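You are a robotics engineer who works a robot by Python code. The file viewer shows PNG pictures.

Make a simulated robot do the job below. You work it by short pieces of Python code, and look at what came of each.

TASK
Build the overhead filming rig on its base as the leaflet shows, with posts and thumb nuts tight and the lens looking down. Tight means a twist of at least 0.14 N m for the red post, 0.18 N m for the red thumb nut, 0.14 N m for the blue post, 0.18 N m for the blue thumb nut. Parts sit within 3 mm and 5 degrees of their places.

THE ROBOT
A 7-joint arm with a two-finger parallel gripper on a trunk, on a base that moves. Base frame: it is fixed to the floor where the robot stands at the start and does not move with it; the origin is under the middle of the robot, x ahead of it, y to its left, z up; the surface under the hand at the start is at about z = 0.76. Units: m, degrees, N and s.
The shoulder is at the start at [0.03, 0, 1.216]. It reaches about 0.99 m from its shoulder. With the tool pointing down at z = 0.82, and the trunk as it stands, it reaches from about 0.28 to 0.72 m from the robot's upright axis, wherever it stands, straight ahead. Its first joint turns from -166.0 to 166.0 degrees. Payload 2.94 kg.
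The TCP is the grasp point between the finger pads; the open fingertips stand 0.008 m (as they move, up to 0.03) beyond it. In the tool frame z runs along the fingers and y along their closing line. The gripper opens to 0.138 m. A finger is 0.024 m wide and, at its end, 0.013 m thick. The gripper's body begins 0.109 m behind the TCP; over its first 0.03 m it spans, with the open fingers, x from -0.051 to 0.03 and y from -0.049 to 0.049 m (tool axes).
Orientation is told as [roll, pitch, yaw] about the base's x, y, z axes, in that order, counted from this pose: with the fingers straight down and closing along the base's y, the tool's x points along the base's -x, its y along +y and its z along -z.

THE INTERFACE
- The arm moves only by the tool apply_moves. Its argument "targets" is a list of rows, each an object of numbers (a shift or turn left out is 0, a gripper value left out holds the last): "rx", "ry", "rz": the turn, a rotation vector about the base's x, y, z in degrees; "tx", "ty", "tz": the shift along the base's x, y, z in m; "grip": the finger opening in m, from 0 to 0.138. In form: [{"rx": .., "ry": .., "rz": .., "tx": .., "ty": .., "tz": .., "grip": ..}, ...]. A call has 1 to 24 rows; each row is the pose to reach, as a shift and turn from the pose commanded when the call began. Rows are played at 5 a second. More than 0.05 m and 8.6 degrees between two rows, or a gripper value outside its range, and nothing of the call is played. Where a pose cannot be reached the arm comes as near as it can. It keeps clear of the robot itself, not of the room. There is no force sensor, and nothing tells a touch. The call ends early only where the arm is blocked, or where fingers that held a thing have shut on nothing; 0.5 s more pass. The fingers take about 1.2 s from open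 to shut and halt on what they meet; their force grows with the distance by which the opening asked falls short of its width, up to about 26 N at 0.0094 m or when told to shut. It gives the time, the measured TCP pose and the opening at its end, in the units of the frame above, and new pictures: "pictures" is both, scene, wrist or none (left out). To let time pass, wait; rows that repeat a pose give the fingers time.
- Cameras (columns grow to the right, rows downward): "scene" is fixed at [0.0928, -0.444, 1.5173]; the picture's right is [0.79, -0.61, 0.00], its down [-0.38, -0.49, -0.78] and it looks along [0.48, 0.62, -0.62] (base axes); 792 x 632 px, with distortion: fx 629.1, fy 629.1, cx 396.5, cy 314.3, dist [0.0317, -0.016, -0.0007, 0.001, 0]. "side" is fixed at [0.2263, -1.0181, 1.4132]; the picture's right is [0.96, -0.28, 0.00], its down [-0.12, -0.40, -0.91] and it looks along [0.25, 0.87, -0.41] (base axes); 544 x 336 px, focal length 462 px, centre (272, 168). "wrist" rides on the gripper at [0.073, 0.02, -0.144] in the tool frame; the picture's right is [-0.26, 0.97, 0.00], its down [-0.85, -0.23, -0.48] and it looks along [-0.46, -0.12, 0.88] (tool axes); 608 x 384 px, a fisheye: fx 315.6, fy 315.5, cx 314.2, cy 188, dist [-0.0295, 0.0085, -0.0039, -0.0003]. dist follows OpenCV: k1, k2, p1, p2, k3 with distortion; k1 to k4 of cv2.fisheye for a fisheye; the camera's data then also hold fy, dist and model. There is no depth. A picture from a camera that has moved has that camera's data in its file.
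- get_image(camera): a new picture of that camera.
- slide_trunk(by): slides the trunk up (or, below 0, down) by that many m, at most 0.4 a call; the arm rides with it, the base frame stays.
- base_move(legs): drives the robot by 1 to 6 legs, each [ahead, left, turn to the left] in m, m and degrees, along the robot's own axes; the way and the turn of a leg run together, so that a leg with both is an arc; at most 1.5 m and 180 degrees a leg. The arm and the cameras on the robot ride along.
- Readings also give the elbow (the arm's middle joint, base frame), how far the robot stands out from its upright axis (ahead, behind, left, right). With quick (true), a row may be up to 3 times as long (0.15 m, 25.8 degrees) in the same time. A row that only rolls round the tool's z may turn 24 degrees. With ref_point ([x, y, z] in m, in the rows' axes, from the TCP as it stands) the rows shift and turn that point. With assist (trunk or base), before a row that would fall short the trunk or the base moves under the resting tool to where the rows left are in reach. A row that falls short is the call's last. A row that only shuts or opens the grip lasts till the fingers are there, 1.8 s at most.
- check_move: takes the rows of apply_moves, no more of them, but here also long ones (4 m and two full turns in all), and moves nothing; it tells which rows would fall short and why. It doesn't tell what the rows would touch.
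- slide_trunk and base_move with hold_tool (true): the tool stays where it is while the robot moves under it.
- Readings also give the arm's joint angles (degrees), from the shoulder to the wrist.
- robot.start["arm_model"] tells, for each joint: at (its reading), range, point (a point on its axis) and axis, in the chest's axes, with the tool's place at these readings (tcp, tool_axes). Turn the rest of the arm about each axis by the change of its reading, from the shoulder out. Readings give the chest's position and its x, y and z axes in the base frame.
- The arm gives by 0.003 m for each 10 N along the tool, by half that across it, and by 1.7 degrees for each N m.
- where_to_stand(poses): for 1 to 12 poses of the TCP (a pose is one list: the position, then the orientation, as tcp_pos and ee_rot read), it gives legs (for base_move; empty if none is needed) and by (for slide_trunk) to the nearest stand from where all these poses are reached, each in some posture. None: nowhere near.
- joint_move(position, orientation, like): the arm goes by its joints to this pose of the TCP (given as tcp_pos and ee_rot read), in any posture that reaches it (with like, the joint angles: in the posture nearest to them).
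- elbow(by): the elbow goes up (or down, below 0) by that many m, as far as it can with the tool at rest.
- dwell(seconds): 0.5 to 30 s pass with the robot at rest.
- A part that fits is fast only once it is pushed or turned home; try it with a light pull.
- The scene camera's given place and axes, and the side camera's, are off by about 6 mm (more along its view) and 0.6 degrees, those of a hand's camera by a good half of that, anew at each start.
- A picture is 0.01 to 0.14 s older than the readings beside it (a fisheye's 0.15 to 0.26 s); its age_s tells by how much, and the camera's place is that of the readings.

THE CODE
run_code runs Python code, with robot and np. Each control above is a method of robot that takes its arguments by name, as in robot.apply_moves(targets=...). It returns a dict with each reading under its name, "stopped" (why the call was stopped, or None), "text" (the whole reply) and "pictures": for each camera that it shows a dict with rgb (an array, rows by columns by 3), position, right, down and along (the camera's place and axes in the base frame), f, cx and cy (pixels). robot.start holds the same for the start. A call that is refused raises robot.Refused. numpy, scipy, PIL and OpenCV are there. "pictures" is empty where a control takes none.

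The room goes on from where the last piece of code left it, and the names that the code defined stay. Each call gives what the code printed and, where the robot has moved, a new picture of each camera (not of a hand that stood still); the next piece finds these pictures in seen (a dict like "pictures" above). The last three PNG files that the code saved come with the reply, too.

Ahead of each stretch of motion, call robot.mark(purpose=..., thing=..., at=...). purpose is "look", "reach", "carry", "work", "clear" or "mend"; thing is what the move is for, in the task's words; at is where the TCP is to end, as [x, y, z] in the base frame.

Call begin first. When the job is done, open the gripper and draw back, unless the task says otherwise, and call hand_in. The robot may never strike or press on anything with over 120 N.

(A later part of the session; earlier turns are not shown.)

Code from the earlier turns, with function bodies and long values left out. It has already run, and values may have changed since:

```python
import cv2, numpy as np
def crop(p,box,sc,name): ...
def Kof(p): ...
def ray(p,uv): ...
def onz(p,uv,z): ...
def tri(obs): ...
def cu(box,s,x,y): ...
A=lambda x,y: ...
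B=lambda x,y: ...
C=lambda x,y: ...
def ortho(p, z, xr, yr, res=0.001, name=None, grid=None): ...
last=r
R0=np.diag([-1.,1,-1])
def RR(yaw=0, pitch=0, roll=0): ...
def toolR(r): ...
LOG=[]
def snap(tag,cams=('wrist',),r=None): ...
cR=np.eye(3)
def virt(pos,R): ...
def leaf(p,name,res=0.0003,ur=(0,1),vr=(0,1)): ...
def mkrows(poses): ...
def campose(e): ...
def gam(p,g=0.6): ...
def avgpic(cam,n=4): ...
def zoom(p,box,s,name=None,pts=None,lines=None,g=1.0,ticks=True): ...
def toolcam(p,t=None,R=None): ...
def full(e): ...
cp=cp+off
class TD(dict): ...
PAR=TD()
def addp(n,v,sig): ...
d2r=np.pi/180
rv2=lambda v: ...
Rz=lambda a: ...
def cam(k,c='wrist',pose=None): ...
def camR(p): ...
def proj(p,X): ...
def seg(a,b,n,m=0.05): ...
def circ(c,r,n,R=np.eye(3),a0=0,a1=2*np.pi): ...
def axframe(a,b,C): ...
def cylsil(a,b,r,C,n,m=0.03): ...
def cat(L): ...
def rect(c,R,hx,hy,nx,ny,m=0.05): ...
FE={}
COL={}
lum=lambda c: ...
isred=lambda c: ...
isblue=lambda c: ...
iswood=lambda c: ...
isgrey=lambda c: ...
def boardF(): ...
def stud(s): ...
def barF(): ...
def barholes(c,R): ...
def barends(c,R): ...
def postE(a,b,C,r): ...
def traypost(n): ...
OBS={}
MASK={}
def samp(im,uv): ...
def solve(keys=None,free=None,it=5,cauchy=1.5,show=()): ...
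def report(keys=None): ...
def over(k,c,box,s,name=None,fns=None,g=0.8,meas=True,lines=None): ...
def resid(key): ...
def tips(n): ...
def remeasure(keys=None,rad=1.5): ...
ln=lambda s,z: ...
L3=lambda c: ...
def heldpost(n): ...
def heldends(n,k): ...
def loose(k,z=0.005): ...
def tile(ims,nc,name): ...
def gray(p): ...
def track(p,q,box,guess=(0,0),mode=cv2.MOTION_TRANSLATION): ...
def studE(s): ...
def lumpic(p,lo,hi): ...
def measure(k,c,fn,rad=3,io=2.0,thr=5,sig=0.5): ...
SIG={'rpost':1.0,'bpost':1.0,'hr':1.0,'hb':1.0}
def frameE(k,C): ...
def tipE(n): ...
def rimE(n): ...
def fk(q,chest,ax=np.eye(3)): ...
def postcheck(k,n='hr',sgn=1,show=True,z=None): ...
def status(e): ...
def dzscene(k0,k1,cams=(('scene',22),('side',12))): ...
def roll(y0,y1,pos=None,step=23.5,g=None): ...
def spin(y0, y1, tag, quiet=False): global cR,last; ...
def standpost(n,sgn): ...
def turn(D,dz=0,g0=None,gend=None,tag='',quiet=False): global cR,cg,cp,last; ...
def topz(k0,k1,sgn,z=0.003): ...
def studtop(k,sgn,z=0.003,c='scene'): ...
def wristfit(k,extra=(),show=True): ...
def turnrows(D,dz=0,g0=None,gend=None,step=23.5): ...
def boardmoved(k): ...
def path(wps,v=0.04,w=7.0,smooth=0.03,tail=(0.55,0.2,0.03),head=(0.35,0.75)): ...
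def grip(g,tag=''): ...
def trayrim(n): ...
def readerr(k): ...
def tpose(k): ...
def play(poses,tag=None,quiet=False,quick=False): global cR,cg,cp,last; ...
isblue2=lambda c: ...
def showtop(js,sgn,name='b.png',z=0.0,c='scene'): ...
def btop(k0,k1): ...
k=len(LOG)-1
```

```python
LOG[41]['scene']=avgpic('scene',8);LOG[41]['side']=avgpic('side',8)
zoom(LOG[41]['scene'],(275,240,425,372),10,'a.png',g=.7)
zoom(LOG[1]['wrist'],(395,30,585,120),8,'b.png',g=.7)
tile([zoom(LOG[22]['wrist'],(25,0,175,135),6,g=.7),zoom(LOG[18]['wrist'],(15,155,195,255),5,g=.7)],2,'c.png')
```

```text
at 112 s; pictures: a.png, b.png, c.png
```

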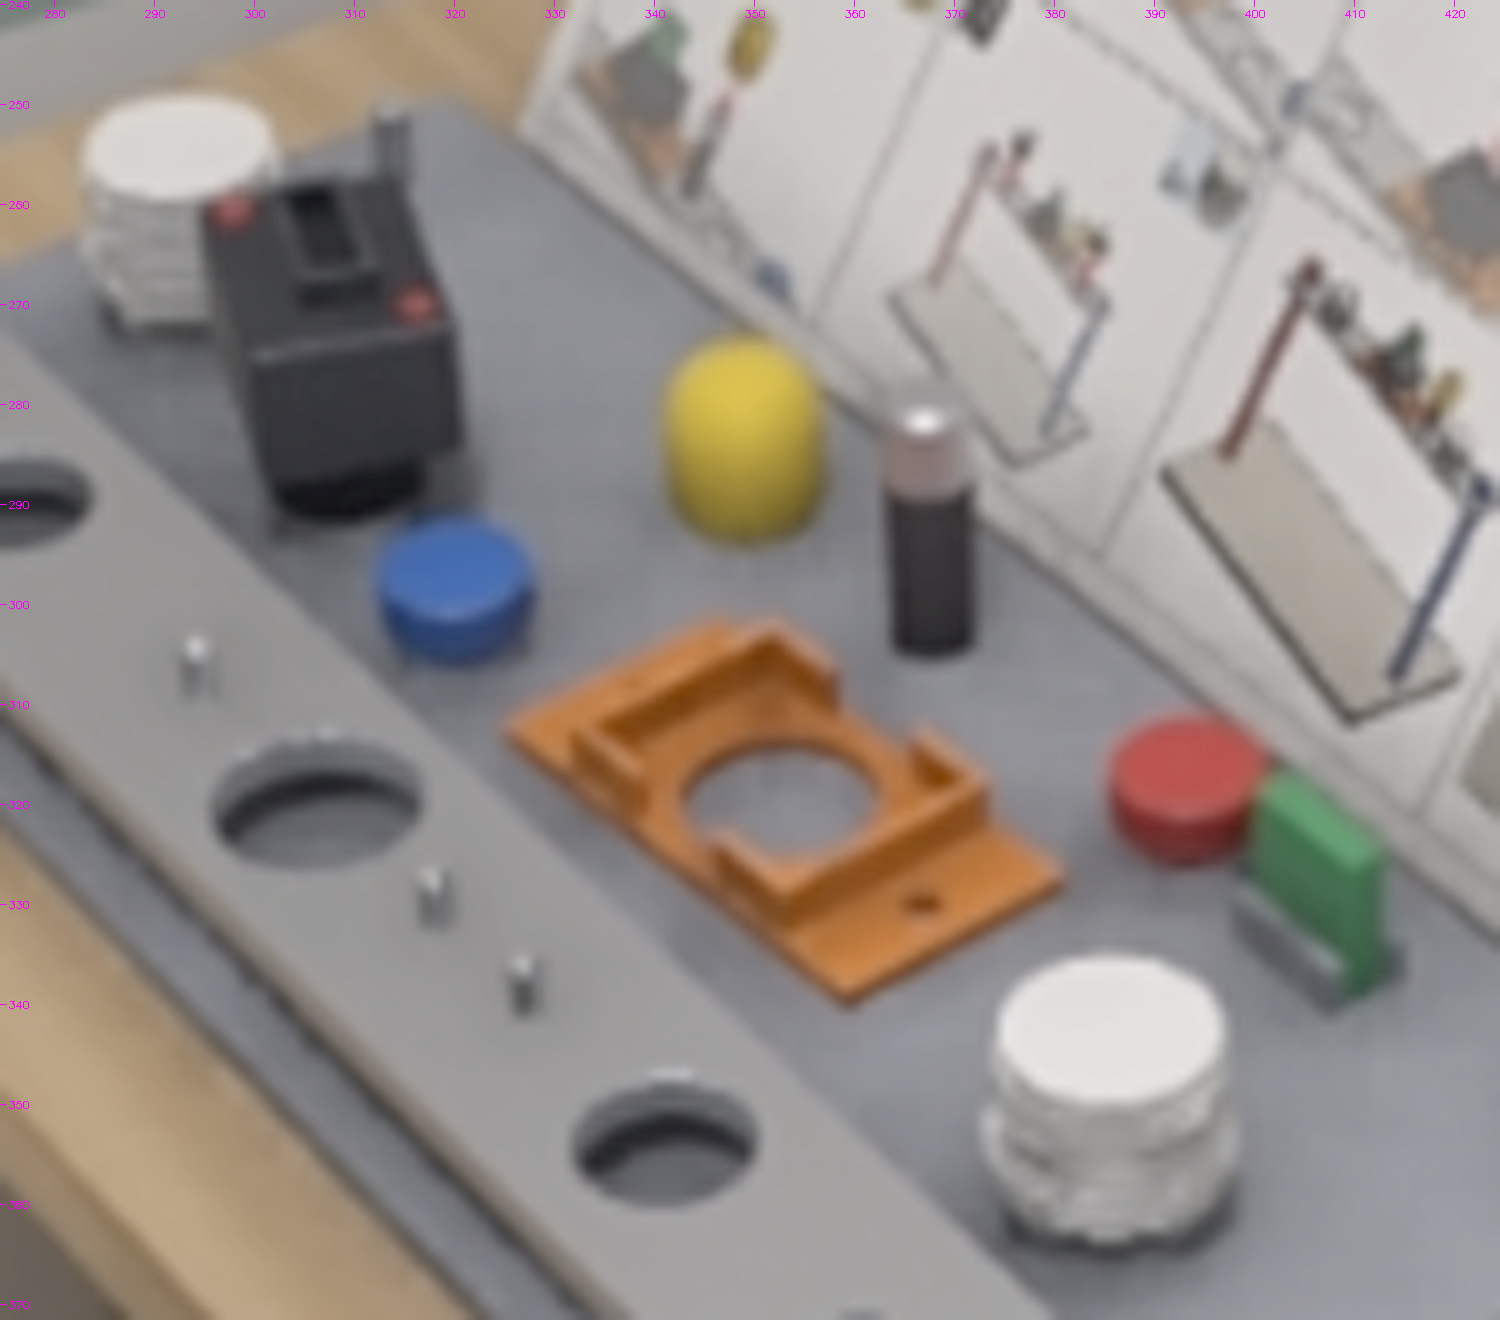

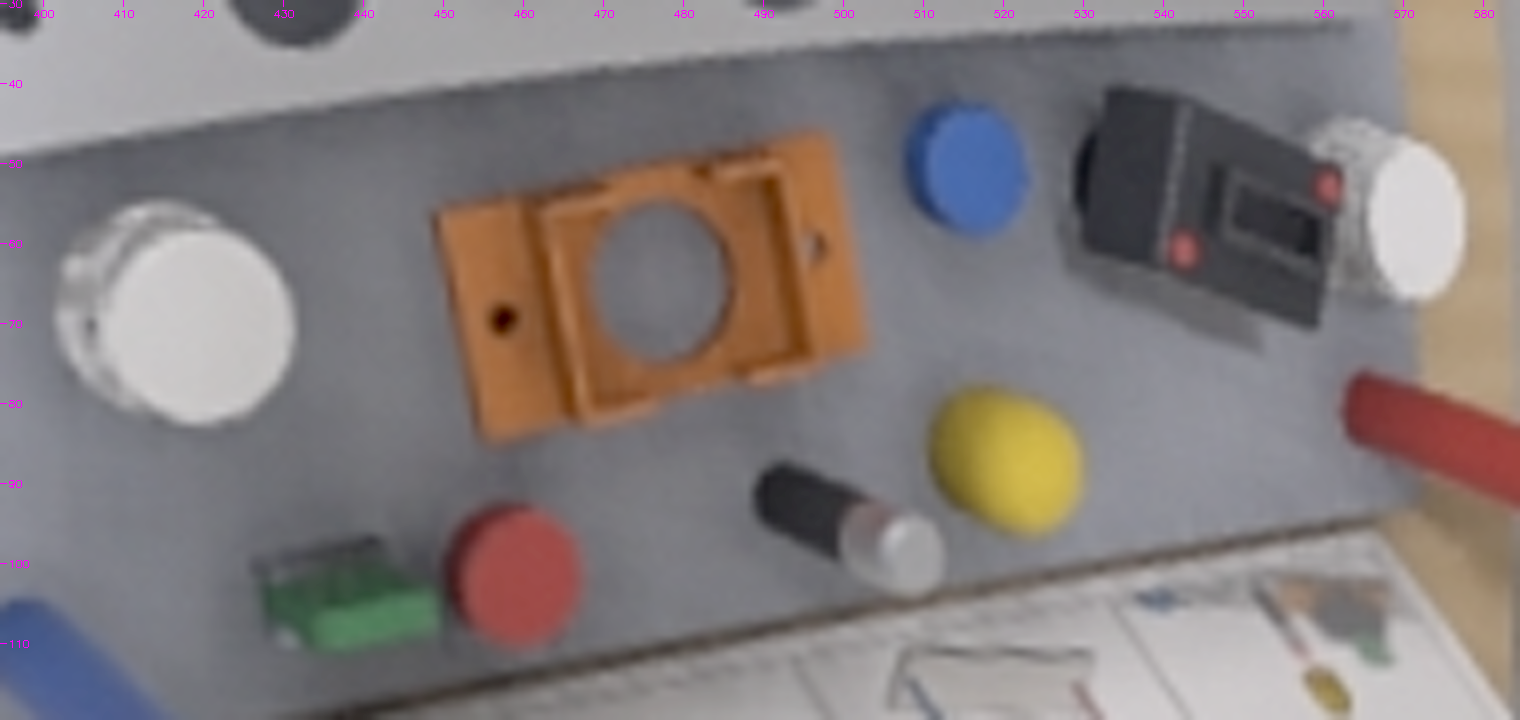

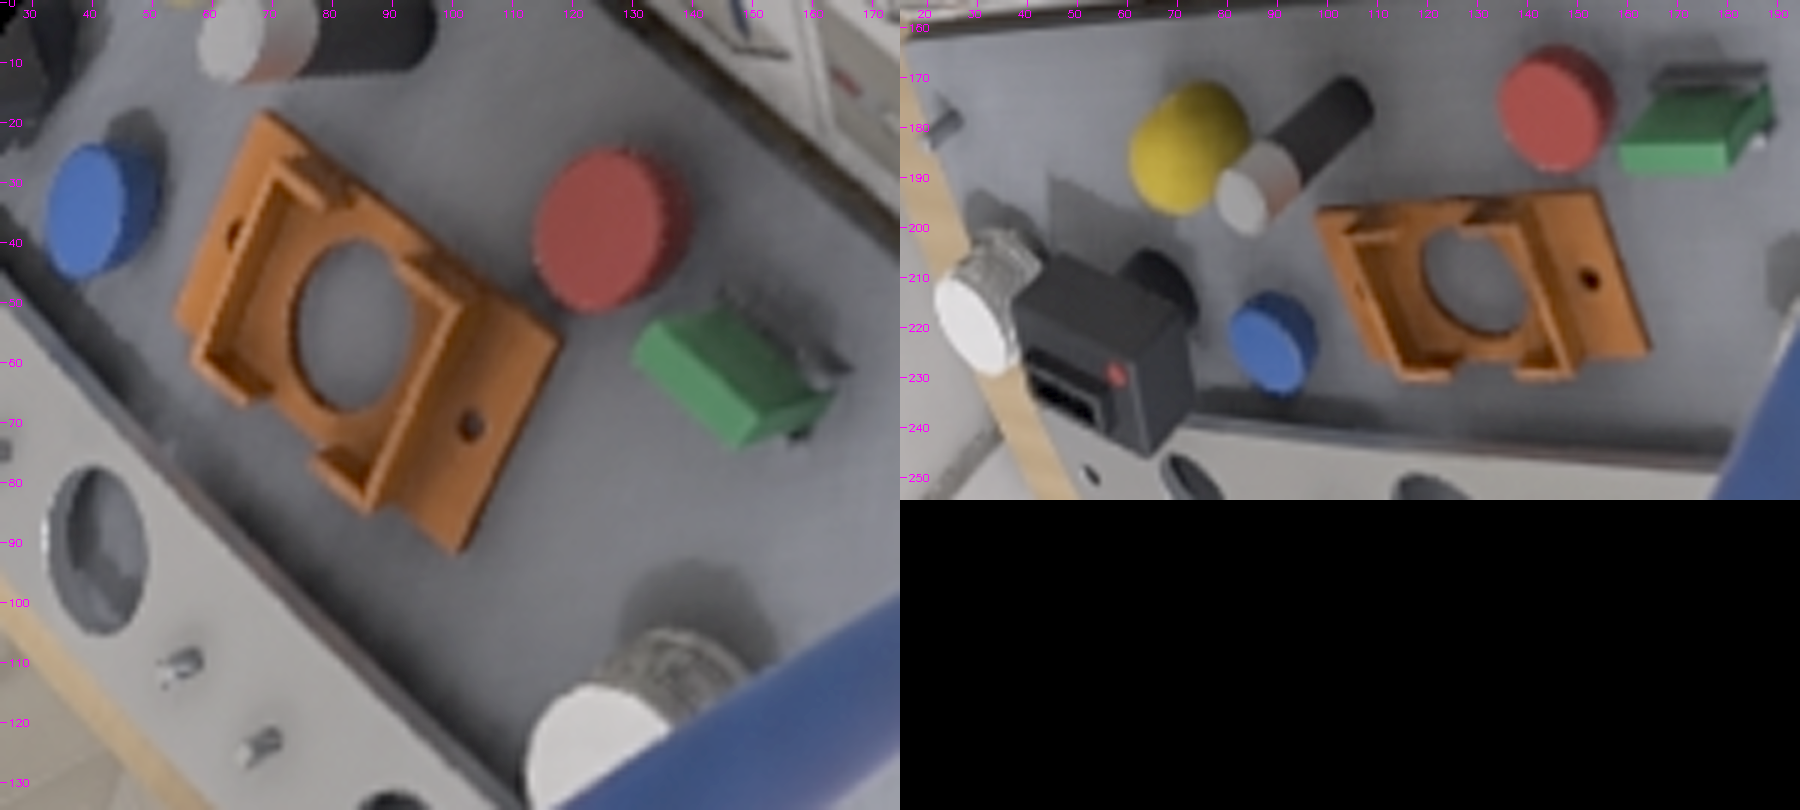

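```python
A=lambda x,y:cu((275,240),10,x,y);B=lambda x,y:cu((395,30),8,x,y);C=lambda x,y:cu((25,0),6,x,y);D=lambda x,y:cu((15,155),5,x-900,y);E=lambda x,y:cu((0,0),3.5,x,y)
cs,c1,c22,c18,c3=cam(41,'scene'),cam(1),cam(22),cam(18),cam(3)
T={}
for n,o in dict(
 cr_nl=[(cs,A(502,730)),(c1,B(830,130)),(c22,C(175,315))],cr_nr=[(cs,A(848,997)),(c1,B(437,213)),(c22,C(455,553)),(c18,D(1648,355))],
 cr_fr=[(cs,A(1068,878)),(c1,B(485,445)),(c22,C(558,342)),(c18,D(1594,193))],cr_fl=[(cs,A(718,620)),(c1,B(872,350)),(c22,C(265,110)),(c18,D(1316,210))],
 cr_hole=[(cs,A(922,903)),(c1,B(503,319)),(c22,C(472,426)),(c18,D(1590,280))],cr_c=[(cs,A(782,803)),(c1,B(663,282))],
 cr_wall_nr=[(cs,A(783,895)),(c1,B(541,208)),(c22,C(365,514)),(c18,D(1572,381))],cr_wall_fr=[(cs,A(988,785)),(c1,B(582,428)),(c22,C(465,305))],cr_wall_nl=[(cs,A(572,730)),(c1,B(780,160)),(c22,C(193,357))],
 rnut=[(cs,A(1191,768)),(c1,B(522,580)),(c22,C(598,232)),(c18,D(1551,113)),(c3,E(519,110))],bnut=[(cs,A(456,569)),(c1,B(976,172)),(c22,C(86,213)),(c18,D(1268,348))],
 lamp1=[(cs,A(1109,1028)),(c1,B(198,326))],lamp2=[(cs,A(181,148)),(c1,B(1416,220)),(c3,E(1179,193)),(c18,D(976,320))],
 mic=[(cs,A(925,402)),(c1,B(908,556)),(c18,D(1241,201)),(c3,E(648,162))],foam=[(cs,A(745,365)),(c1,B(1032,475)),(c3,E(808,190))],
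 bat=[(cs,A(1320,820)),(c1,B(375,622)),(c22,C(698,383)),(c18,D(1673,157))],
 cam_a=[(cs,A(257,353)),(c1,B(1185,100))],cam_b=[(cs,A(452,325)),(c1,B(1163,270)),(c3,E(903,88))],cam_c=[(cs,A(393,180)),(c1,B(1320,327)),(c3,E(1020,189))],cam_d=[(cs,A(203,205)),(c1,B(1342,172)),(c3,E(1097,110))],
 dot1=[(cs,A(416,304)),(c1,B(1184,250)),(c3,E(924,86))],dot2=[(cs,A(233,211)),(c1,B(1328,187)),(c3,E(1074,111))],
 pin2=[(cs,A(432,878)),(c22,C(168,675))],pin3=[(cs,A(522,965)),(c22,C(248,755))]).items():
    T[n],res=tri(o);print(n,T[n],res)
```

```text
cr_nl [0.5544 0.3844 0.7722] [-0.1 -0.2 -0.2 -0.   0.  -0. ]
cr_nr [0.5619 0.2803 0.7728] [-0.3 -0.2  0.2  0.2  0.3 -0.1  0.2  0.2]
cr_fr [0.6136 0.283  0.7733] [-0.2 -0.2 -0.1 -0.1  0.4 -0.1 -0.1  0.2]
cr_fl [0.6064 0.3878 0.7716] [ 0.1  0.3 -1.  -0.1 -0.1 -0.7 -0.5  0.6]
cr_hole [0.587  0.2916 0.7739] [-0.   0.2  0.1  0.2 -0.  -0.2  0.1  0.2]
cr_c [0.5844 0.3339 0.772 ] [-0.1 -0.  -0.1  0.1]
cr_wall_nr [0.5615 0.2996 0.7851] [-0.3 -0.6  0.1 -0.1  0.1 -0.1  0.5 -0.1]
cr_wall_fr [0.6107 0.3027 0.7835] [ 0.2  0.  -0.1 -0.2 -0.2 -0.1]
cr_wall_nl [0.558  0.3638 0.7836] [ 0.  -0.2  0.4 -0.2  0.4  0.2]
rnut [0.642  0.2827 0.785 ] [-0.1  0.1 -0.2  0.   0.6 -0.7 -0.2  1.  -0.  -0.1]
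bnut [0.5655 0.4166 0.7853] [ 0.   0.3 -0.2  0.1  0.2 -0.6 -0.   0.8]
lamp1 [0.5697 0.2097 0.8099] [ 0.1  0.   0.  -0.1]
lamp2 [0.5819 0.5471 0.8063] [-0.2  0.8 -0.7  0.2 -0.   0.9 -0.4  1.1]
mic [0.6397 0.3632 0.8233] [-0.   0.3  0.2  0.1  0.2  0.3 -0.   0.3]
foam [0.6341 0.4195 0.8001] [-0.5  1.4  1.4 -0.1 -0.7  0.4]
bat [0.6393 0.2402 0.8016] [ 0.   0.1 -0.2  0.1 -0.1 -0.2  0.1  0.2]
cam_a [0.5465 0.4531 0.8245] [-0.1 -0.1 -0.1  0.1]
cam_b [0.5838 0.4426 0.8222] [-0.  -0.4 -0.4 -0.4  0.   0.2]
cam_c [0.6019 0.4947 0.8211] [-0.2 -0.4 -0.6  0.   0.1  0. ]
cam_d [0.5654 0.507  0.8219] [-0.2  0.1  0.1 -0.1 -0.1  0.1]
dot1 [0.5801 0.4493 0.8239] [ 0.1 -0.   0.   0.   0.  -0.1]
dot2 [0.5688 0.5001 0.823 ] [-0.1 -0.  -0.1  0.1  0.  -0. ]
pin2 [0.5045 0.3247 0.7994] [ 0.1  0.1 -0.1 -0. ]
pin3 [0.5047 0.2952 0.799 ] [ 0.1  0.1 -0.1 -0. ]
at 112 s; pictures: none, as the robot has not moved
```

```python
c,Rb=barF();yaw=-90+PAR['bar'][3]/d2r;g=np.r_[c[:2],0.803];print(g,yaw)
robot.mark(purpose="reach",thing="cross bar",at=g.round(3).tolist())
ps=path([(np.r_[cp[:2],1.085],RR(-112),0.05),((0.57,0.05,1.03),RR(-100),0.065),(np.r_[c[:2],0.90],RR(yaw)),(g,RR(yaw),None,0.025)],v=0.048,smooth=0.018)
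print(len(ps),[ (p[0]*1e3).round().tolist() for p in ps])
```

```text
[0.505  0.3674 0.803 ] -90.10339827983132
25 [[730.0, -276.0, 976.0], [730.0, -276.0, 1011.0], [730.0, -276.0, 1057.0], [721.0, -257.0, 1081.0], [701.0, -217.0, 1075.0], [681.0, -175.0, 1068.0], [660.0, -133.0, 1061.0], [640.0, -92.0, 1054.0], [619.0, -50.0, 1047.0], [599.0, -8.0, 1040.0], [578.0, 34.0, 1032.0], [565.0, 76.0, 1019.0], [556.0, 119.0, 1002.0], [547.0, 161.0, 984.0], [538.0, 204.0, 967.0], [530.0, 247.0, 949.0], [521.0, 290.0, 932.0], [512.0, 332.0, 914.0], [506.0, 364.0, 895.0], [505.0, 367.0, 871.0], [505.0, 367.0, 847.0], [505.0, 367.0, 822.0], [505.0, 367.0, 809.0], [505.0, 367.0, 804.0], [505.0, 367.0, 803.0]]
at 112 s; pictures: none, as the robot has not moved
```

```python
ps=path([(np.r_[cp[:2],1.085],RR(-112),0.05),((0.57,0.05,1.03),RR(-100),0.065),(np.r_[c[:2],0.895],RR(yaw)),(g,RR(yaw),None,0.032)],v=0.049,smooth=0.018)
print(len(ps))
e=full(play(ps,'at bar'));k=len(LOG)-1
addp('sb',[0,0,0.0],[0.0005,0.0005,0.0002]);FE['sb']=standpost('sb',-1);COL['sb']=COL['bpost'];addp('sr',[0,0,0.0],[0.0005,0.0005,0.0002]);SIG['sr']=SIG['sb']=1.0
for rad in(5,2,1.5):
    for fn in('bar','barholes'): measure(k,'wrist',fn,rad)
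    for c_ in('scene','side'):
        for fn in('sr','sb'): measure(k,c_,fn,2)
    solve(it=3,cauchy=rad,show=['wm','board','boardsz','postsz','bar','barsz','sr','sb','d%d'%k] if rad<2 else ())
report([q for q in OBS if q[0]==k])
over(k,'wrist',(0,0,608,384),2.4,'b.png');
```

```text
24
#42 at bar cmd [0.505  0.3674 0.803 ] err mm [-0.3 -0.9 -1.8] deg [ 0.1 -0.2  0.1] fk [-0.3 -0.1 -1. ] [ 0.03 -0.2   0.16] open 0.0656 q [-35.6  55.6   5.1 105.3 -13.   19.5 140.7] tilt [0. 0.]
wm [-1.2  -2.1   3.83 -9.13 -3.21 -2.52] +- [0.33 0.23 1.04 1.35 1.15 1.18]
board [ 726.13 -101.02  776.8    23.93] +- [0.34 0.31 1.02 0.95]
boardsz [120.06 200.12 175.14  20.33] +- [0.15 0.2  0.17 0.1 ]
postsz [ 10.77 769.28 220.12] +- [0.07 1.08 0.4 ]
bar [505.23 367.25 788.98  -2.23] +- [0.34 0.36 1.02 1.01]
barsz [ 27.87 191.95 116.12  16.6   20.19   4.48] +- [0.11 0.24 0.16 0.11 0.09 0.25]
sr [-0.17  0.25 -0.07] +- [0.38 0.38 0.19]
sb [-0.01 -0.16 -0.02] +- [0.39 0.27 0.19]
d42 [-0.52 -0.08 -0.79  0.   -3.43  2.72] +- [0.34 0.36 0.37 1.34 1.55 0.89]
42wr bar n54 0.20; 42wr barholes n60 0.16; 42sc sr n67 0.24; 42sc sb n66 0.06; 42si sr n79 0.29; 42si sb n70 0.12
at 118 s; pictures: scene, wrist, side, b.png
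```

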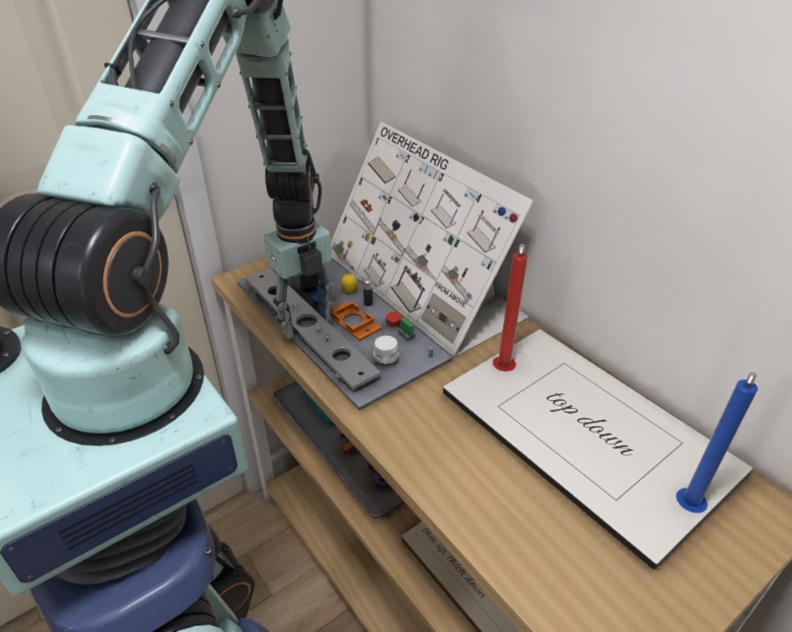

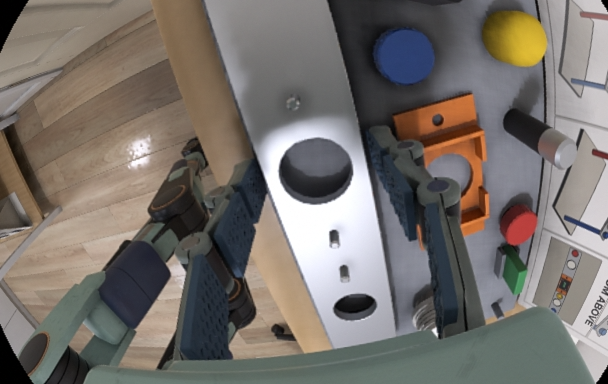

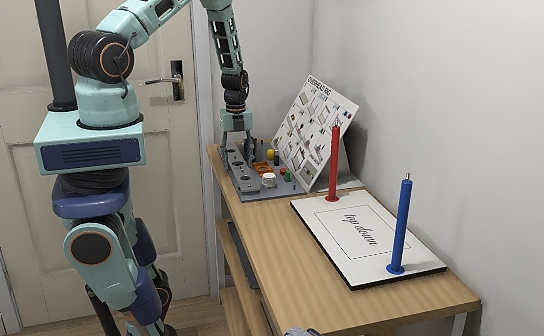

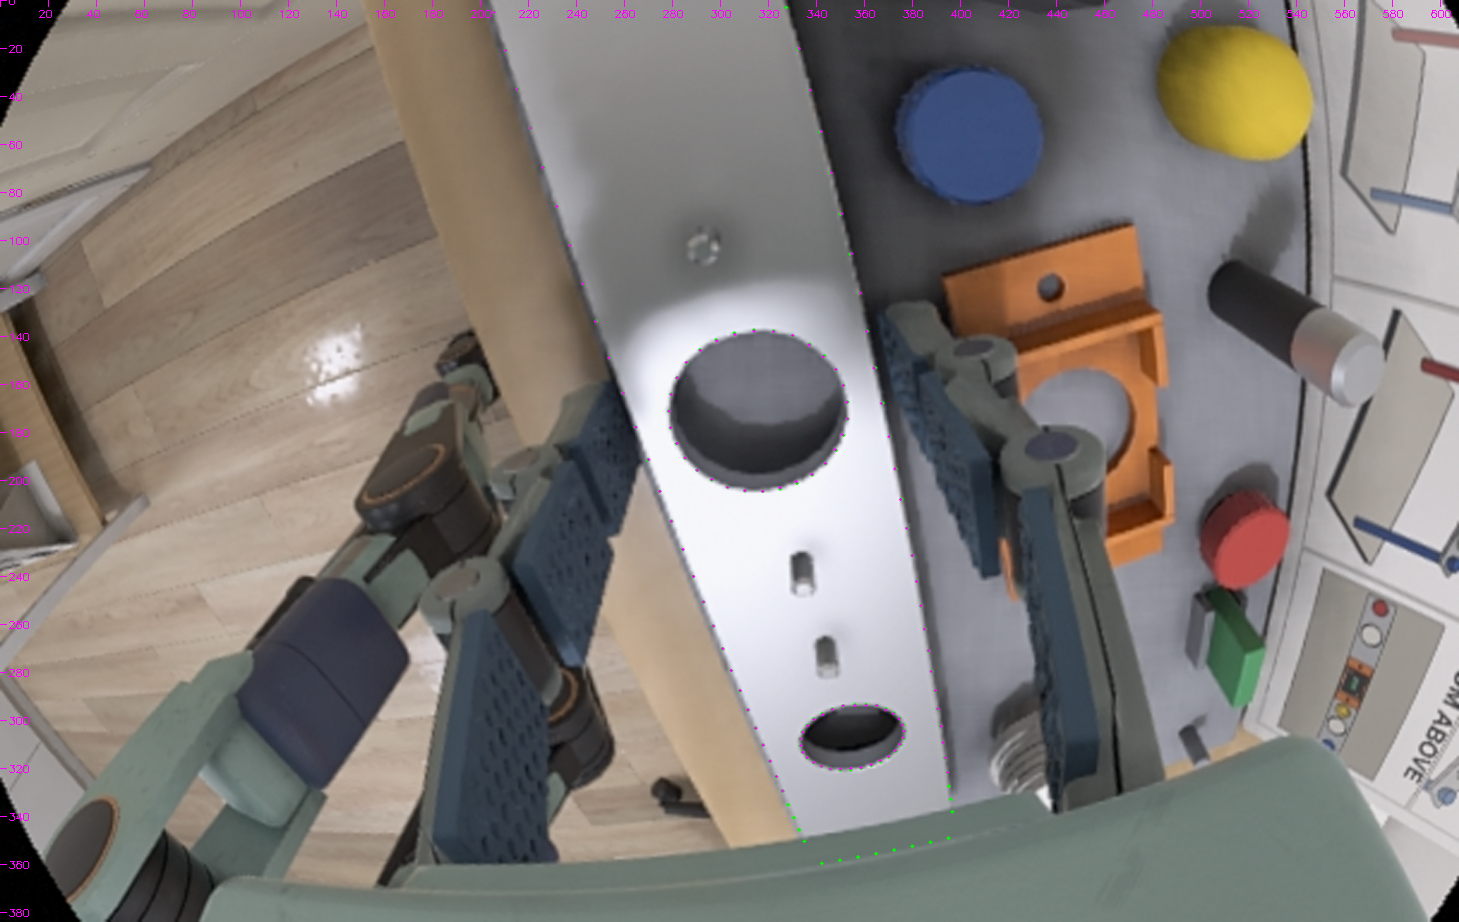

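```python
e=grip(0.0,'bar gripped');assert 0.05<e['opening']<0.06
c,Rb=boardF();yb=-90+PAR['board'][3]/d2r;tgt=np.r_[c[:2],1.052]
robot.mark(purpose="carry",thing="cross bar",at=tgt.round(3).tolist())
ps=path([(cp+[0,0,0.03],cR,None,0.02),(cp+[0,-0.01,0.12],cR),((0.57,0.08,1.07),RR(yb)),(np.r_[c[:2],1.09],RR(yb),None,0.035),(tgt,RR(yb),None,0.02)],v=0.04,smooth=0.025)
print(len(ps))
e=full(play(ps[:10],'bar lifted'));k=len(LOG)-1
def heldF(n,k):
    P,Rt=tpose(k);h=PAR[n];return P+Rt@h[:3],Rt@rv2(h[3:])@HR[n]
HR={'hbar':(RR(-90)@R0).T}
addp('hbar',[0,0,0.013,0,0,0],[.003,.002,.003,.02,.05,.02])
FE['hbar']=lambda k,C:rect(*heldF('hbar',k),*PAR['barsz'][:2],8,60);COL['hbar']=lambda i,o:isgrey(i)&(np.abs(lum(i)-lum(o))>8)
FE['hbarholes']=lambda k,C:barholes(*heldF('hbar',k));COL['hbarholes']=lambda i,o:isgrey(o)&(np.abs(lum(o)-lum(i))>12)
FE['hbarends']=lambda k,C:barends(*heldF('hbar',k));COL['hbarends']=COL['barholes']
for j in(k-1,k):
    keys=[(j,'wrist','hbar'),(j,'wrist','hbarholes')]
    for rad in(6,3,1.5):
        for q in keys: measure(*q,rad)
        solve(keys,['hbar'],cauchy=rad,show=['hbar'] if rad<2 else ())
    report(keys)
    for q in keys: OBS.pop(q)
```

```text
#43 bar gripped cmd [0.505  0.3674 0.803 ] err mm [-0.1 -0.9 -1.7] deg [ 0.1 -0.2  0.1] fk [-0.4 -0.  -1. ] [ 0.06 -0.18  0.07] open 0.0554 q [-35.6  55.6   5.1 105.3 -12.9  19.5 140.7] tilt [0. 0.]
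24
#44 bar lifted cmd [0.547  0.178  1.0181] err mm [ 0.3 -1.2  1.6] deg [ 0.1   0.1  -0.15] fk [ 0.8 -1.8  1.8] [ 0.01  0.12 -0.22] open 0.0554 q [ -3.9  22.   12.6 118.6  -7.2  40.2 110.5] tilt [0.0004 0.0003]
hbar [-0.39  0.07 12.39  0.1   1.24  3.2 ] +- [0.13 0.04 0.22 8.22 1.52 0.52]
43wr hbar n82 0.17; 43wr hbarholes n60 0.24
hbar [-0.81 -0.06 13.3   6.44 -0.85  4.55] +- [ 0.14  0.05  0.24 10.11  1.65  0.63]
44wr hbar n73 0.30; 44wr hbarholes n50 0.19
at 121 s; pictures: scene, wrist, side
```

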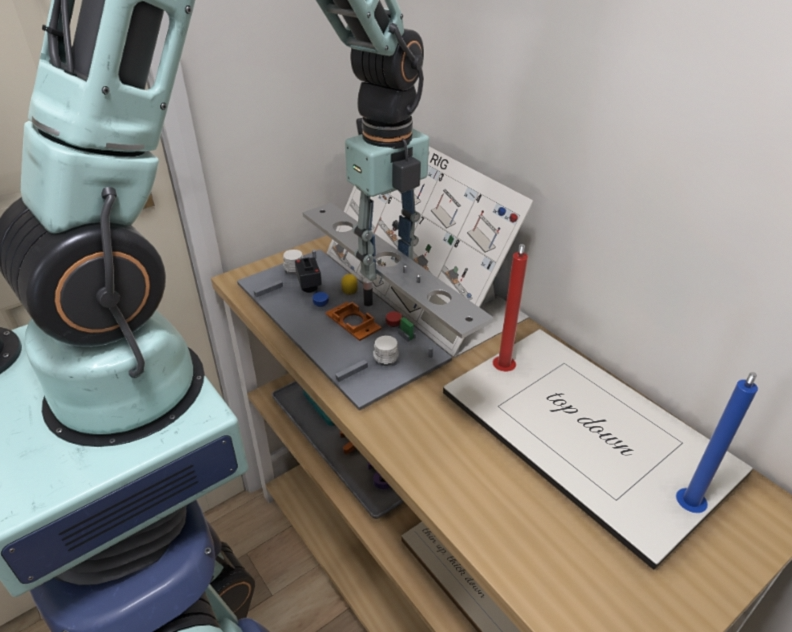

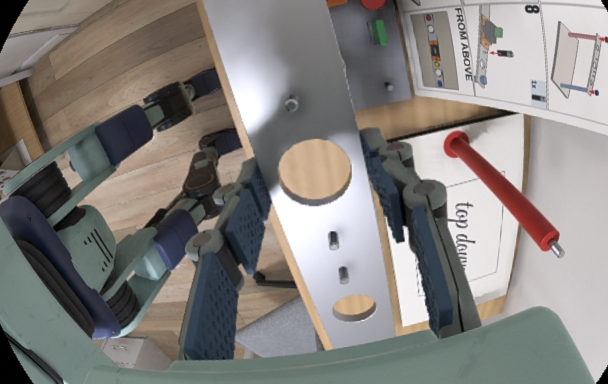

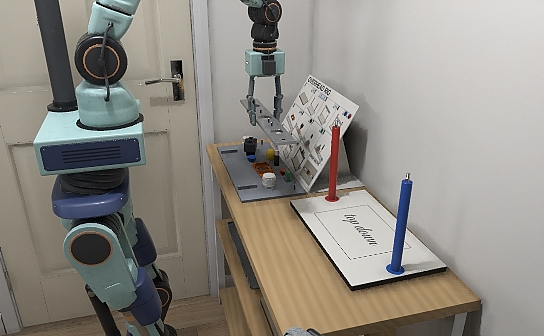

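```python
tgt=np.r_[c[:2]+[0,0.0006],1.044];Ry=RR(yb+0.22)
ps=path([((0.58,0.07,1.07),Ry),(np.r_[tgt[:2],1.08],Ry,None,0.035),(tgt,Ry,None,0.018)],v=0.04,smooth=0.02)
e=full(play(ps,'bar over studs'));k=len(LOG)-1
def barcheck(k,z=None,show=True):
    if z is not None: addp('d%d'%k,readerr(k),[.0007,.0007,z]+[.15*d2r]*3)
    addp('hbar',PAR['hbar'].copy(),[.002,.001,.002,.01,.03,.01])
    keys=[(k,c_,f) for c_ in('wrist','scene','side') for f in('hbar','hbarholes','hbarends')][:-1]+[(k,'wrist','board'),(k,'wrist','frame')]
    for rad in(4,2,1.5):
        for q in keys: measure(*q,rad if q[2]!='hbarends' else 1.5)
        solve(keys,['hbar','d%d'%k],cauchy=rad,show=['hbar','d%d'%k] if rad<2 else ())
    report(keys)
    c,R=heldF('hbar',k);o=[c+R[:,1]*s*0.175-R[:,2]*0.008-stud(s)-[0,0,0.22] for s in(1,-1)];print('holes (underside) - shoulders',(np.array(o)*1e3).round(1).tolist())
    if show:
        ims=[]
        for s in(1,-1):
            for c_,h,z_ in(('scene',30,8),('side',20,12)):
                u=proj(cam(k,c_),stud(s)+[0,0,0.24])[0];ims.append(over(k,c_,(u[0]-h,u[1]-h,u[0]+h,u[1]+h),z_,None,['hbar','hbarends']))
            u=proj(cam(k,'scene'),stud(s)+[0,0,0.24])[0];ims.append(zoom(LOG[k]['scene'],(u[0]-30,u[1]-30,u[0]+30,u[1]+30),8,g=.8))
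        tile(ims,3,'a.png');over(k,'wrist',(0,0,608,384),2.4,'b.png')
    for q in keys[:-2]: OBS.pop(q,None)
    return np.array(o)
o=barcheck(k)
```

```text
#45 bar over studs cmd [ 0.7261 -0.1004  1.044 ] err mm [ 0.2 -2.7 -0.1] deg [-0.1   0.1  -0.09] fk [-1.3 -0.   0.3] [-0.05  0.04 -0.12] open 0.0554 q [20.4 44.6  6.6 73.3 -5.3 62.4 75.3] tilt [ 0.0004 -0.0001]
hbar [-0.84 -0.   13.05  2.38  0.35  6.16] +- [0.1  0.04 0.14 2.37 0.82 0.5 ]
d45 [-1.07 -0.84  1.9  -4.03 -3.78 -1.  ] +- [0.18 0.16 0.19 0.71 0.65 0.79]
45wr hbar n66 0.18; 45wr hbarholes n59 0.27; 45sc hbar n114 0.12; 45sc hbarholes n70 0.21; 45sc hbarends n24 0.17; 45si hbar n111 0.11; 45si hbarholes n79 0.23; 45wr board n52 0.43; 45wr frame n48 0.28
holes (underside) - shoulders [[-0.4, -1.3, 27.4], [-1.6, -1.0, 28.7]]
at 124 s; pictures: scene, wrist, side, a.png, b.png
```

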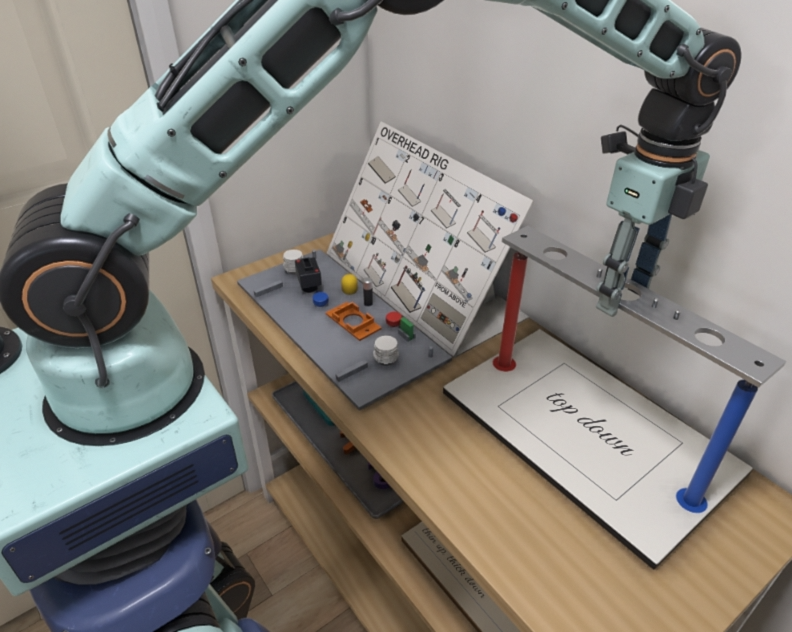

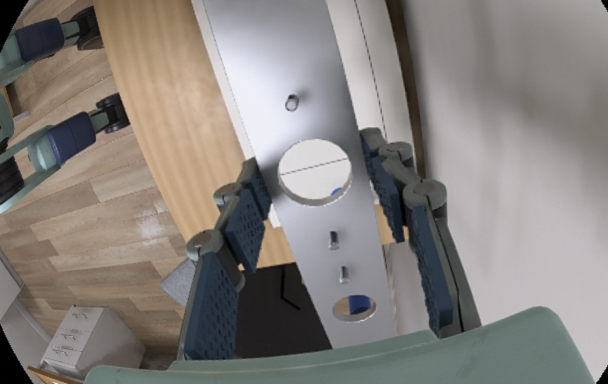

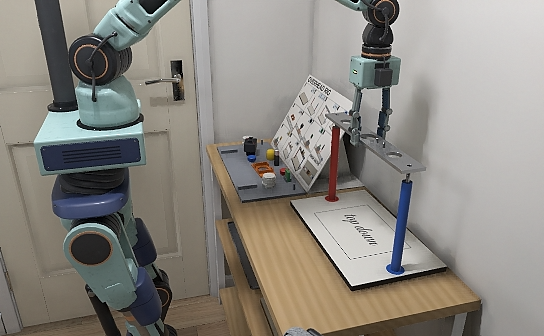

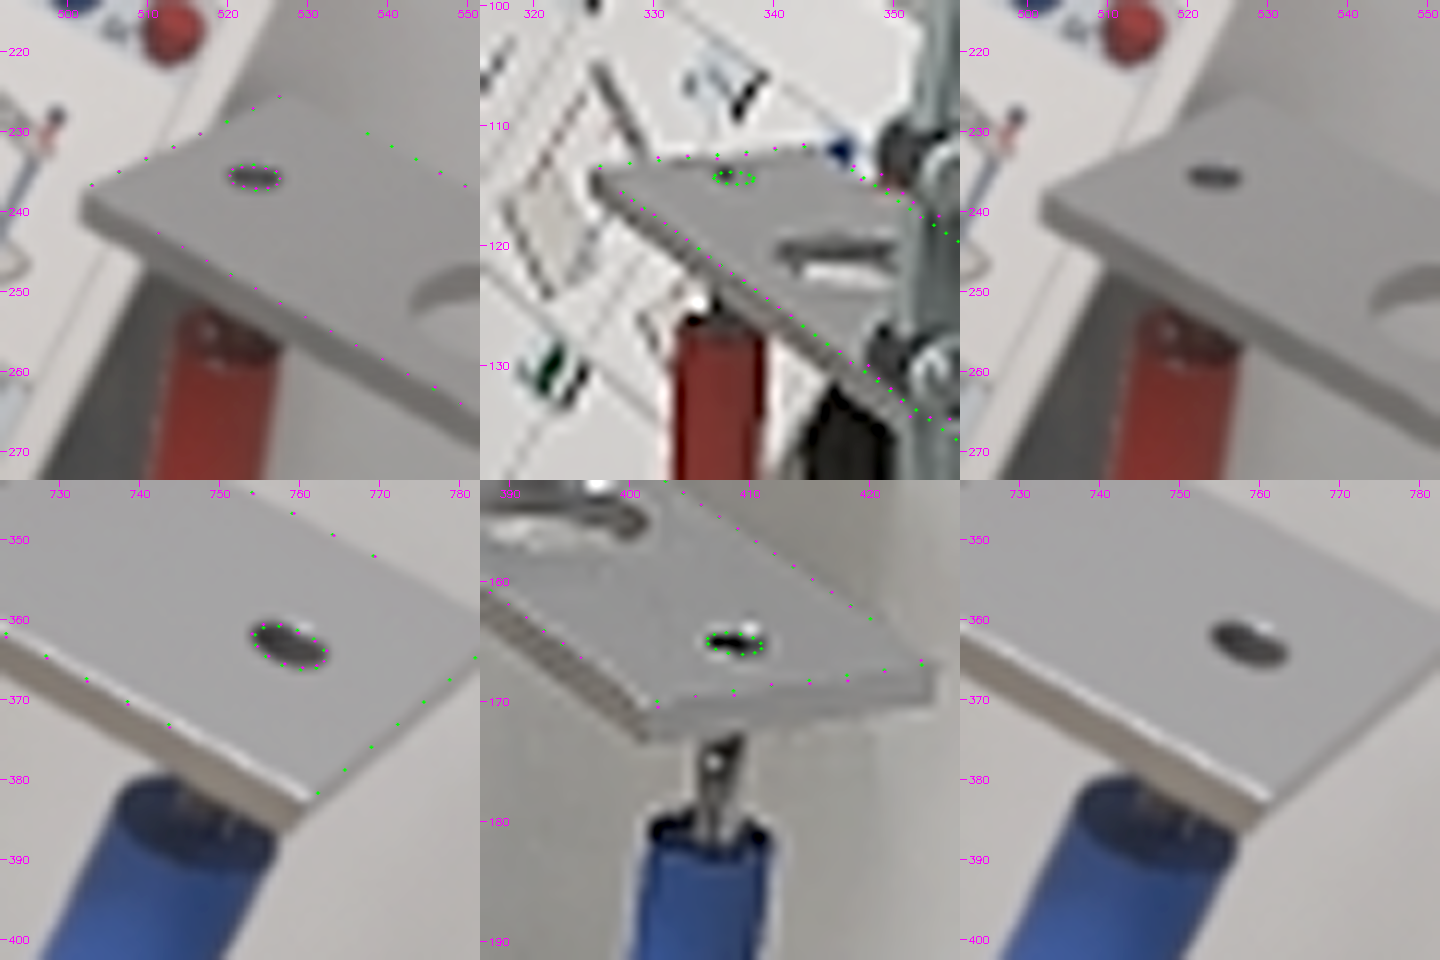

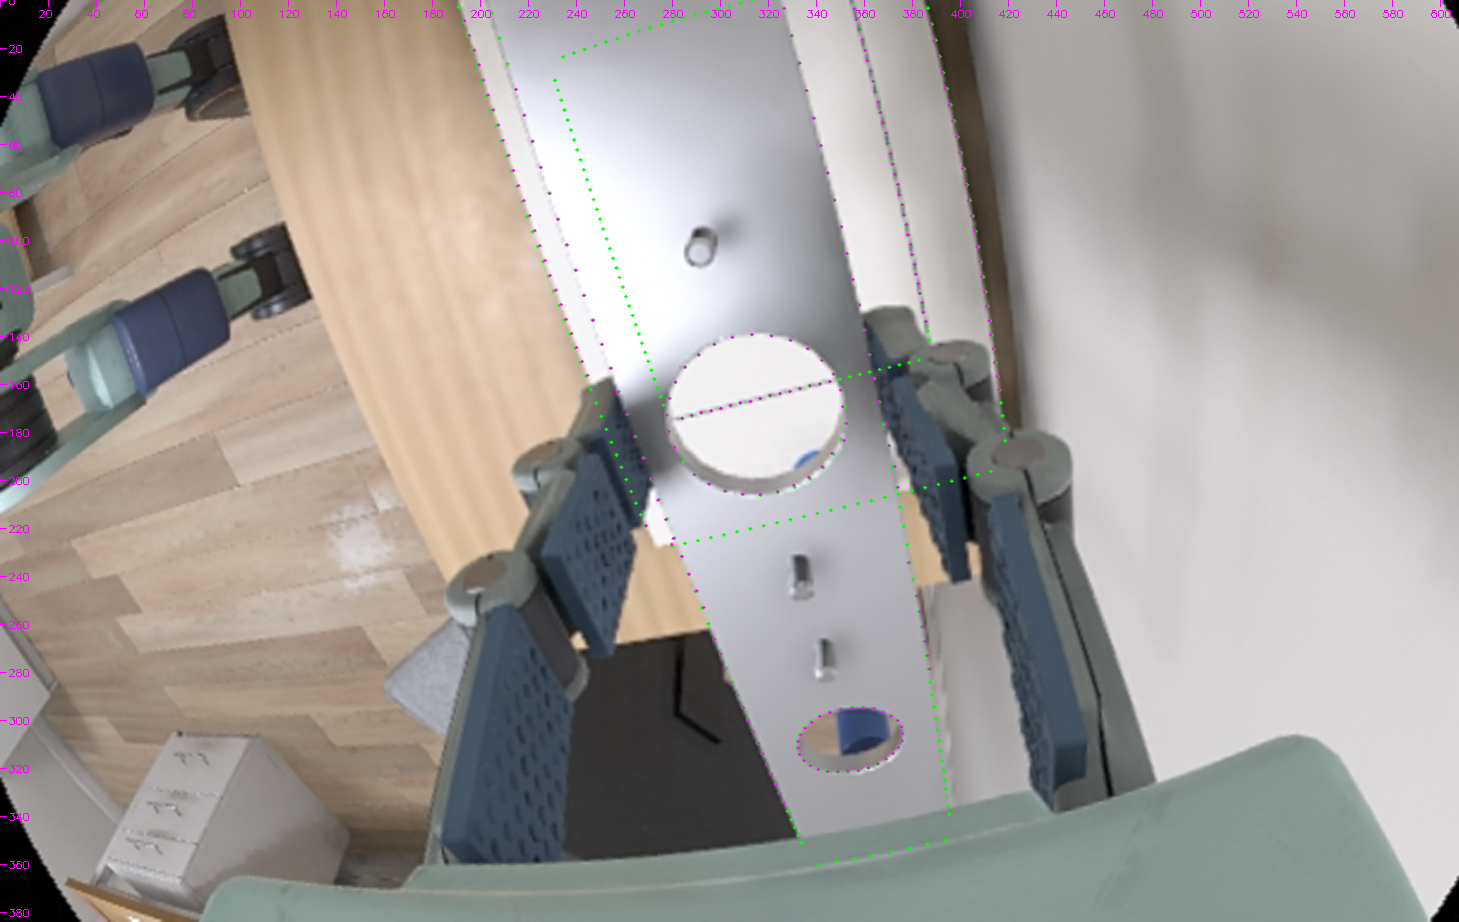

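```python
def settle(tag=''):
    global last
    last=robot.dwell(seconds=0.5);e=full(snap(tag));status(e);return len(LOG)-1
for q in [q for q in OBS if q[0]==45]: OBS.pop(q)
k=settle('bar hover')
o=barcheck(k,show=False)
# joint refit with the posts seen through the bar's hole and by the fixed cameras
MASK[(k,'wrist','sb')]=lambda u,i:(u[:,1]>297)&(u[:,1]<312)&(u[:,0]<360)
for c_,f,v in(('scene','sr',259),('scene','sb',392),('side','sr',127),('side','sb',178)): MASK[(k,c_,f)]=(lambda v:lambda u,i:u[:,1]>v)(v)
keys=[(k,c_,f) for c_ in('wrist','scene','side') for f in('hbar','hbarholes','hbarends')][:-1]+[(k,'wrist','sb'),(k,'scene','sb'),(k,'scene','sr'),(k,'side','sb'),(k,'side','sr')]
for q in keys: measure(*q,1.5)
for j in(38,41):
    PAR.pop('d%d'%j);MASK[(j,'wrist','bdisc')]=lambda u,i:(np.abs(u[:,0]-312)>14)|(u[:,1]<90)
    for f in('board','frame','bdisc','sb','sr'): measure(j,'wrist',f,3)
solve(it=3);remeasure([q for q in OBS if q[0] in(38,41,k)]);solve(it=3,show=['wm','scenem','sidem','board','sr','sb','hbar','d38','d41','d%d'%k]);report([q for q in OBS if q[0] in(38,41,k)])
c,R=heldF('hbar',k);o=np.array([c+R[:,1]*s*0.175-R[:,2]*0.008-stud(s)-[0,0,0.22]-PAR[n] for s,n in((1,'sr'),(-1,'sb'))]);print(o*1e3)
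```

```text
#46 bar hover cmd [ 0.7261 -0.1004  1.044 ] err mm [-0.5  0.3 -0.3] deg [-0.1   0.1  -0.09] fk [-0.9 -0.2 -0.2] [-0.04  0.04 -0.13] open 0.0554 q [20.4 44.7  6.6 73.2 -5.3 62.4 75.3] tilt [ 0.0004 -0.0001]
hbar [-0.8   0.03 12.94 -1.86 -0.75  5.56] +- [0.1  0.04 0.13 2.38 0.81 0.5 ]
d46 [-0.77 -0.28  0.06 -2.39 -0.75 -1.8 ] +- [0.18 0.16 0.18 0.7  0.63 0.74]
46wr hbar n65 0.21; 46wr hbarholes n58 0.27; 46sc hbar n113 0.16; 46sc hbarholes n70 0.23; 46sc hbarends n24 0.16; 46si hbar n108 0.18; 46si hbarholes n85 0.25; 46wr board n55 0.12; 46wr frame n48 0.13
holes (underside) - shoulders [[-0.1, -0.7, 25.8], [-1.3, -0.4, 26.9]]
wm [-1.23 -2.21  3.91 -9.65 -3.09 -3.29] +- [0.29 0.2  0.91 1.2  1.01 0.98]
scenem [-1.13 -1.25 -2.21 -0.52 -4.39  7.85] +- [1.08 0.99 1.33 0.81 1.1  0.98]
sidem [ 5.   -0.58  1.63 -1.27 -2.15  4.2 ] +- [1.47 1.36 1.45 1.23 1.17 1.33]
board [ 726.39 -100.61  776.82   24.8 ] +- [0.23 0.22 0.9  0.75]
sr [ 0.05  0.23 -0.05] +- [0.28 0.34 0.19]
sb [ 0.06 -0.18 -0.03] +- [0.35 0.24 0.19]
hbar [-0.81  0.05 13.1   4.26 -1.69  4.71] +- [0.25 0.14 0.89 4.55 1.06 1.  ]
d38 [-0.52 -1.45  0.26 -4.58  1.49  1.46] +- [0.33 0.32 0.29 0.98 1.12 0.76]
d41 [ 0.24  0.07  0.24 -3.17  0.37 -2.36] +- [0.34 0.33 0.3  1.27 1.32 0.9 ]
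d46 [-0.57 -0.02  0.09 -1.81 -0.45 -2.24] +- [0.3  0.3  0.27 0.93 0.97 0.89]
46wr board n56 0.10; 46wr frame n48 0.13; 46wr hbar n65 0.21; 46wr hbarholes n58 0.24; 46sc hbar n112 0.14; 46sc hbarholes n69 0.16; 46sc hbarends n24 0.14; 46si hbar n109 0.13; 46si hbarholes n84 0.24; 46sc sb n54 0.05; 46sc sr n54 0.24; 46si sb n60 0.12; 46si sr n60 0.24; 38wr board n87 0.07; 38wr frame n80 0.05; 38wr bdisc n28 0.13; 38wr sr n54 0.37; 41wr board n55 0.15; 41wr frame n61 0.13; 41wr bdisc n30 0.11
[[-0.137  -0.9499 25.6119]
 [-1.5425 -0.4673 26.8212]]
at 125 s; pictures: scene, wrist, side
```

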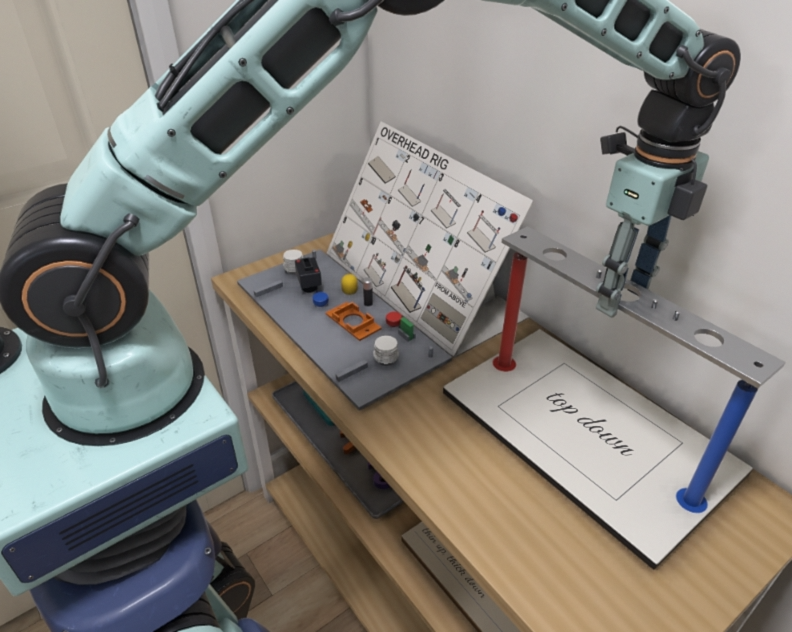

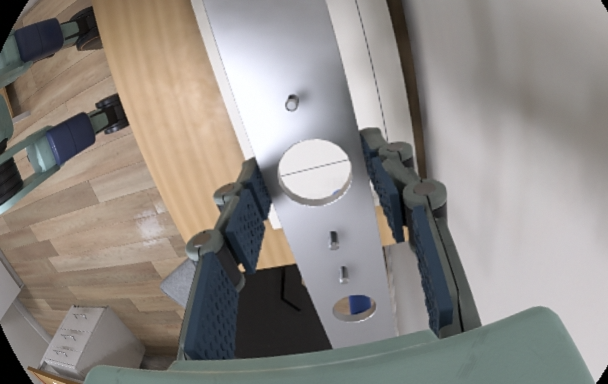

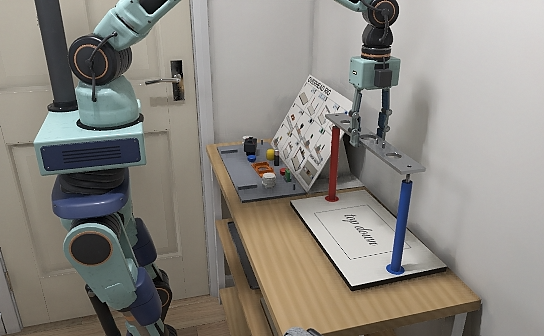

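```python
t=cp+[0.0007,0.0006,0];Ry=RR(0.2)@cR
robot.mark(purpose="carry",thing="cross bar",at=(t-[0,0,0.027]).round(3).tolist())
e=full(play([(t-[0,0,h],Ry,None) for h in(0.001,0.003,0.005,0.007,0.009,0.0108,0.011,0.011)],'bar on studs'));k=len(LOG)-1
o=barcheck(k,z=0.003)
```

```text
#47 bar on studs cmd [ 0.7268 -0.0998  1.033 ] err mm [ 0.7  0.4 -0.9] deg [-0.1  -0.    0.01] fk [-1.1  0.6 -0.5] [-0.08  0.05  0.09] open 0.0554 q [20.2 45.5  6.5 73.7 -5.4 61.1 75.1] tilt [ 0.0004 -0.0001]
hbar [-0.79  0.06 13.09  7.32 -1.8   4.78] +- [0.11 0.04 0.14 2.43 0.88 0.51]
d47 [-0.4   0.34  0.26 -3.04 -1.17 -0.49] +- [0.2  0.17 0.2  0.78 0.73 0.81]
47wr hbar n63 0.19; 47wr hbarholes n58 0.20; 47sc hbar n111 0.15; 47sc hbarholes n73 0.15; 47sc hbarends n24 0.15; 47si hbar n116 0.12; 47si hbarholes n79 0.18; 47wr board n55 0.11; 47wr frame n47 0.14
holes (underside) - shoulders [[-0.1, 0.2, 14.5], [0.3, 0.3, 16.2]]
at 127 s; pictures: scene, wrist, side, a.png, b.png
```

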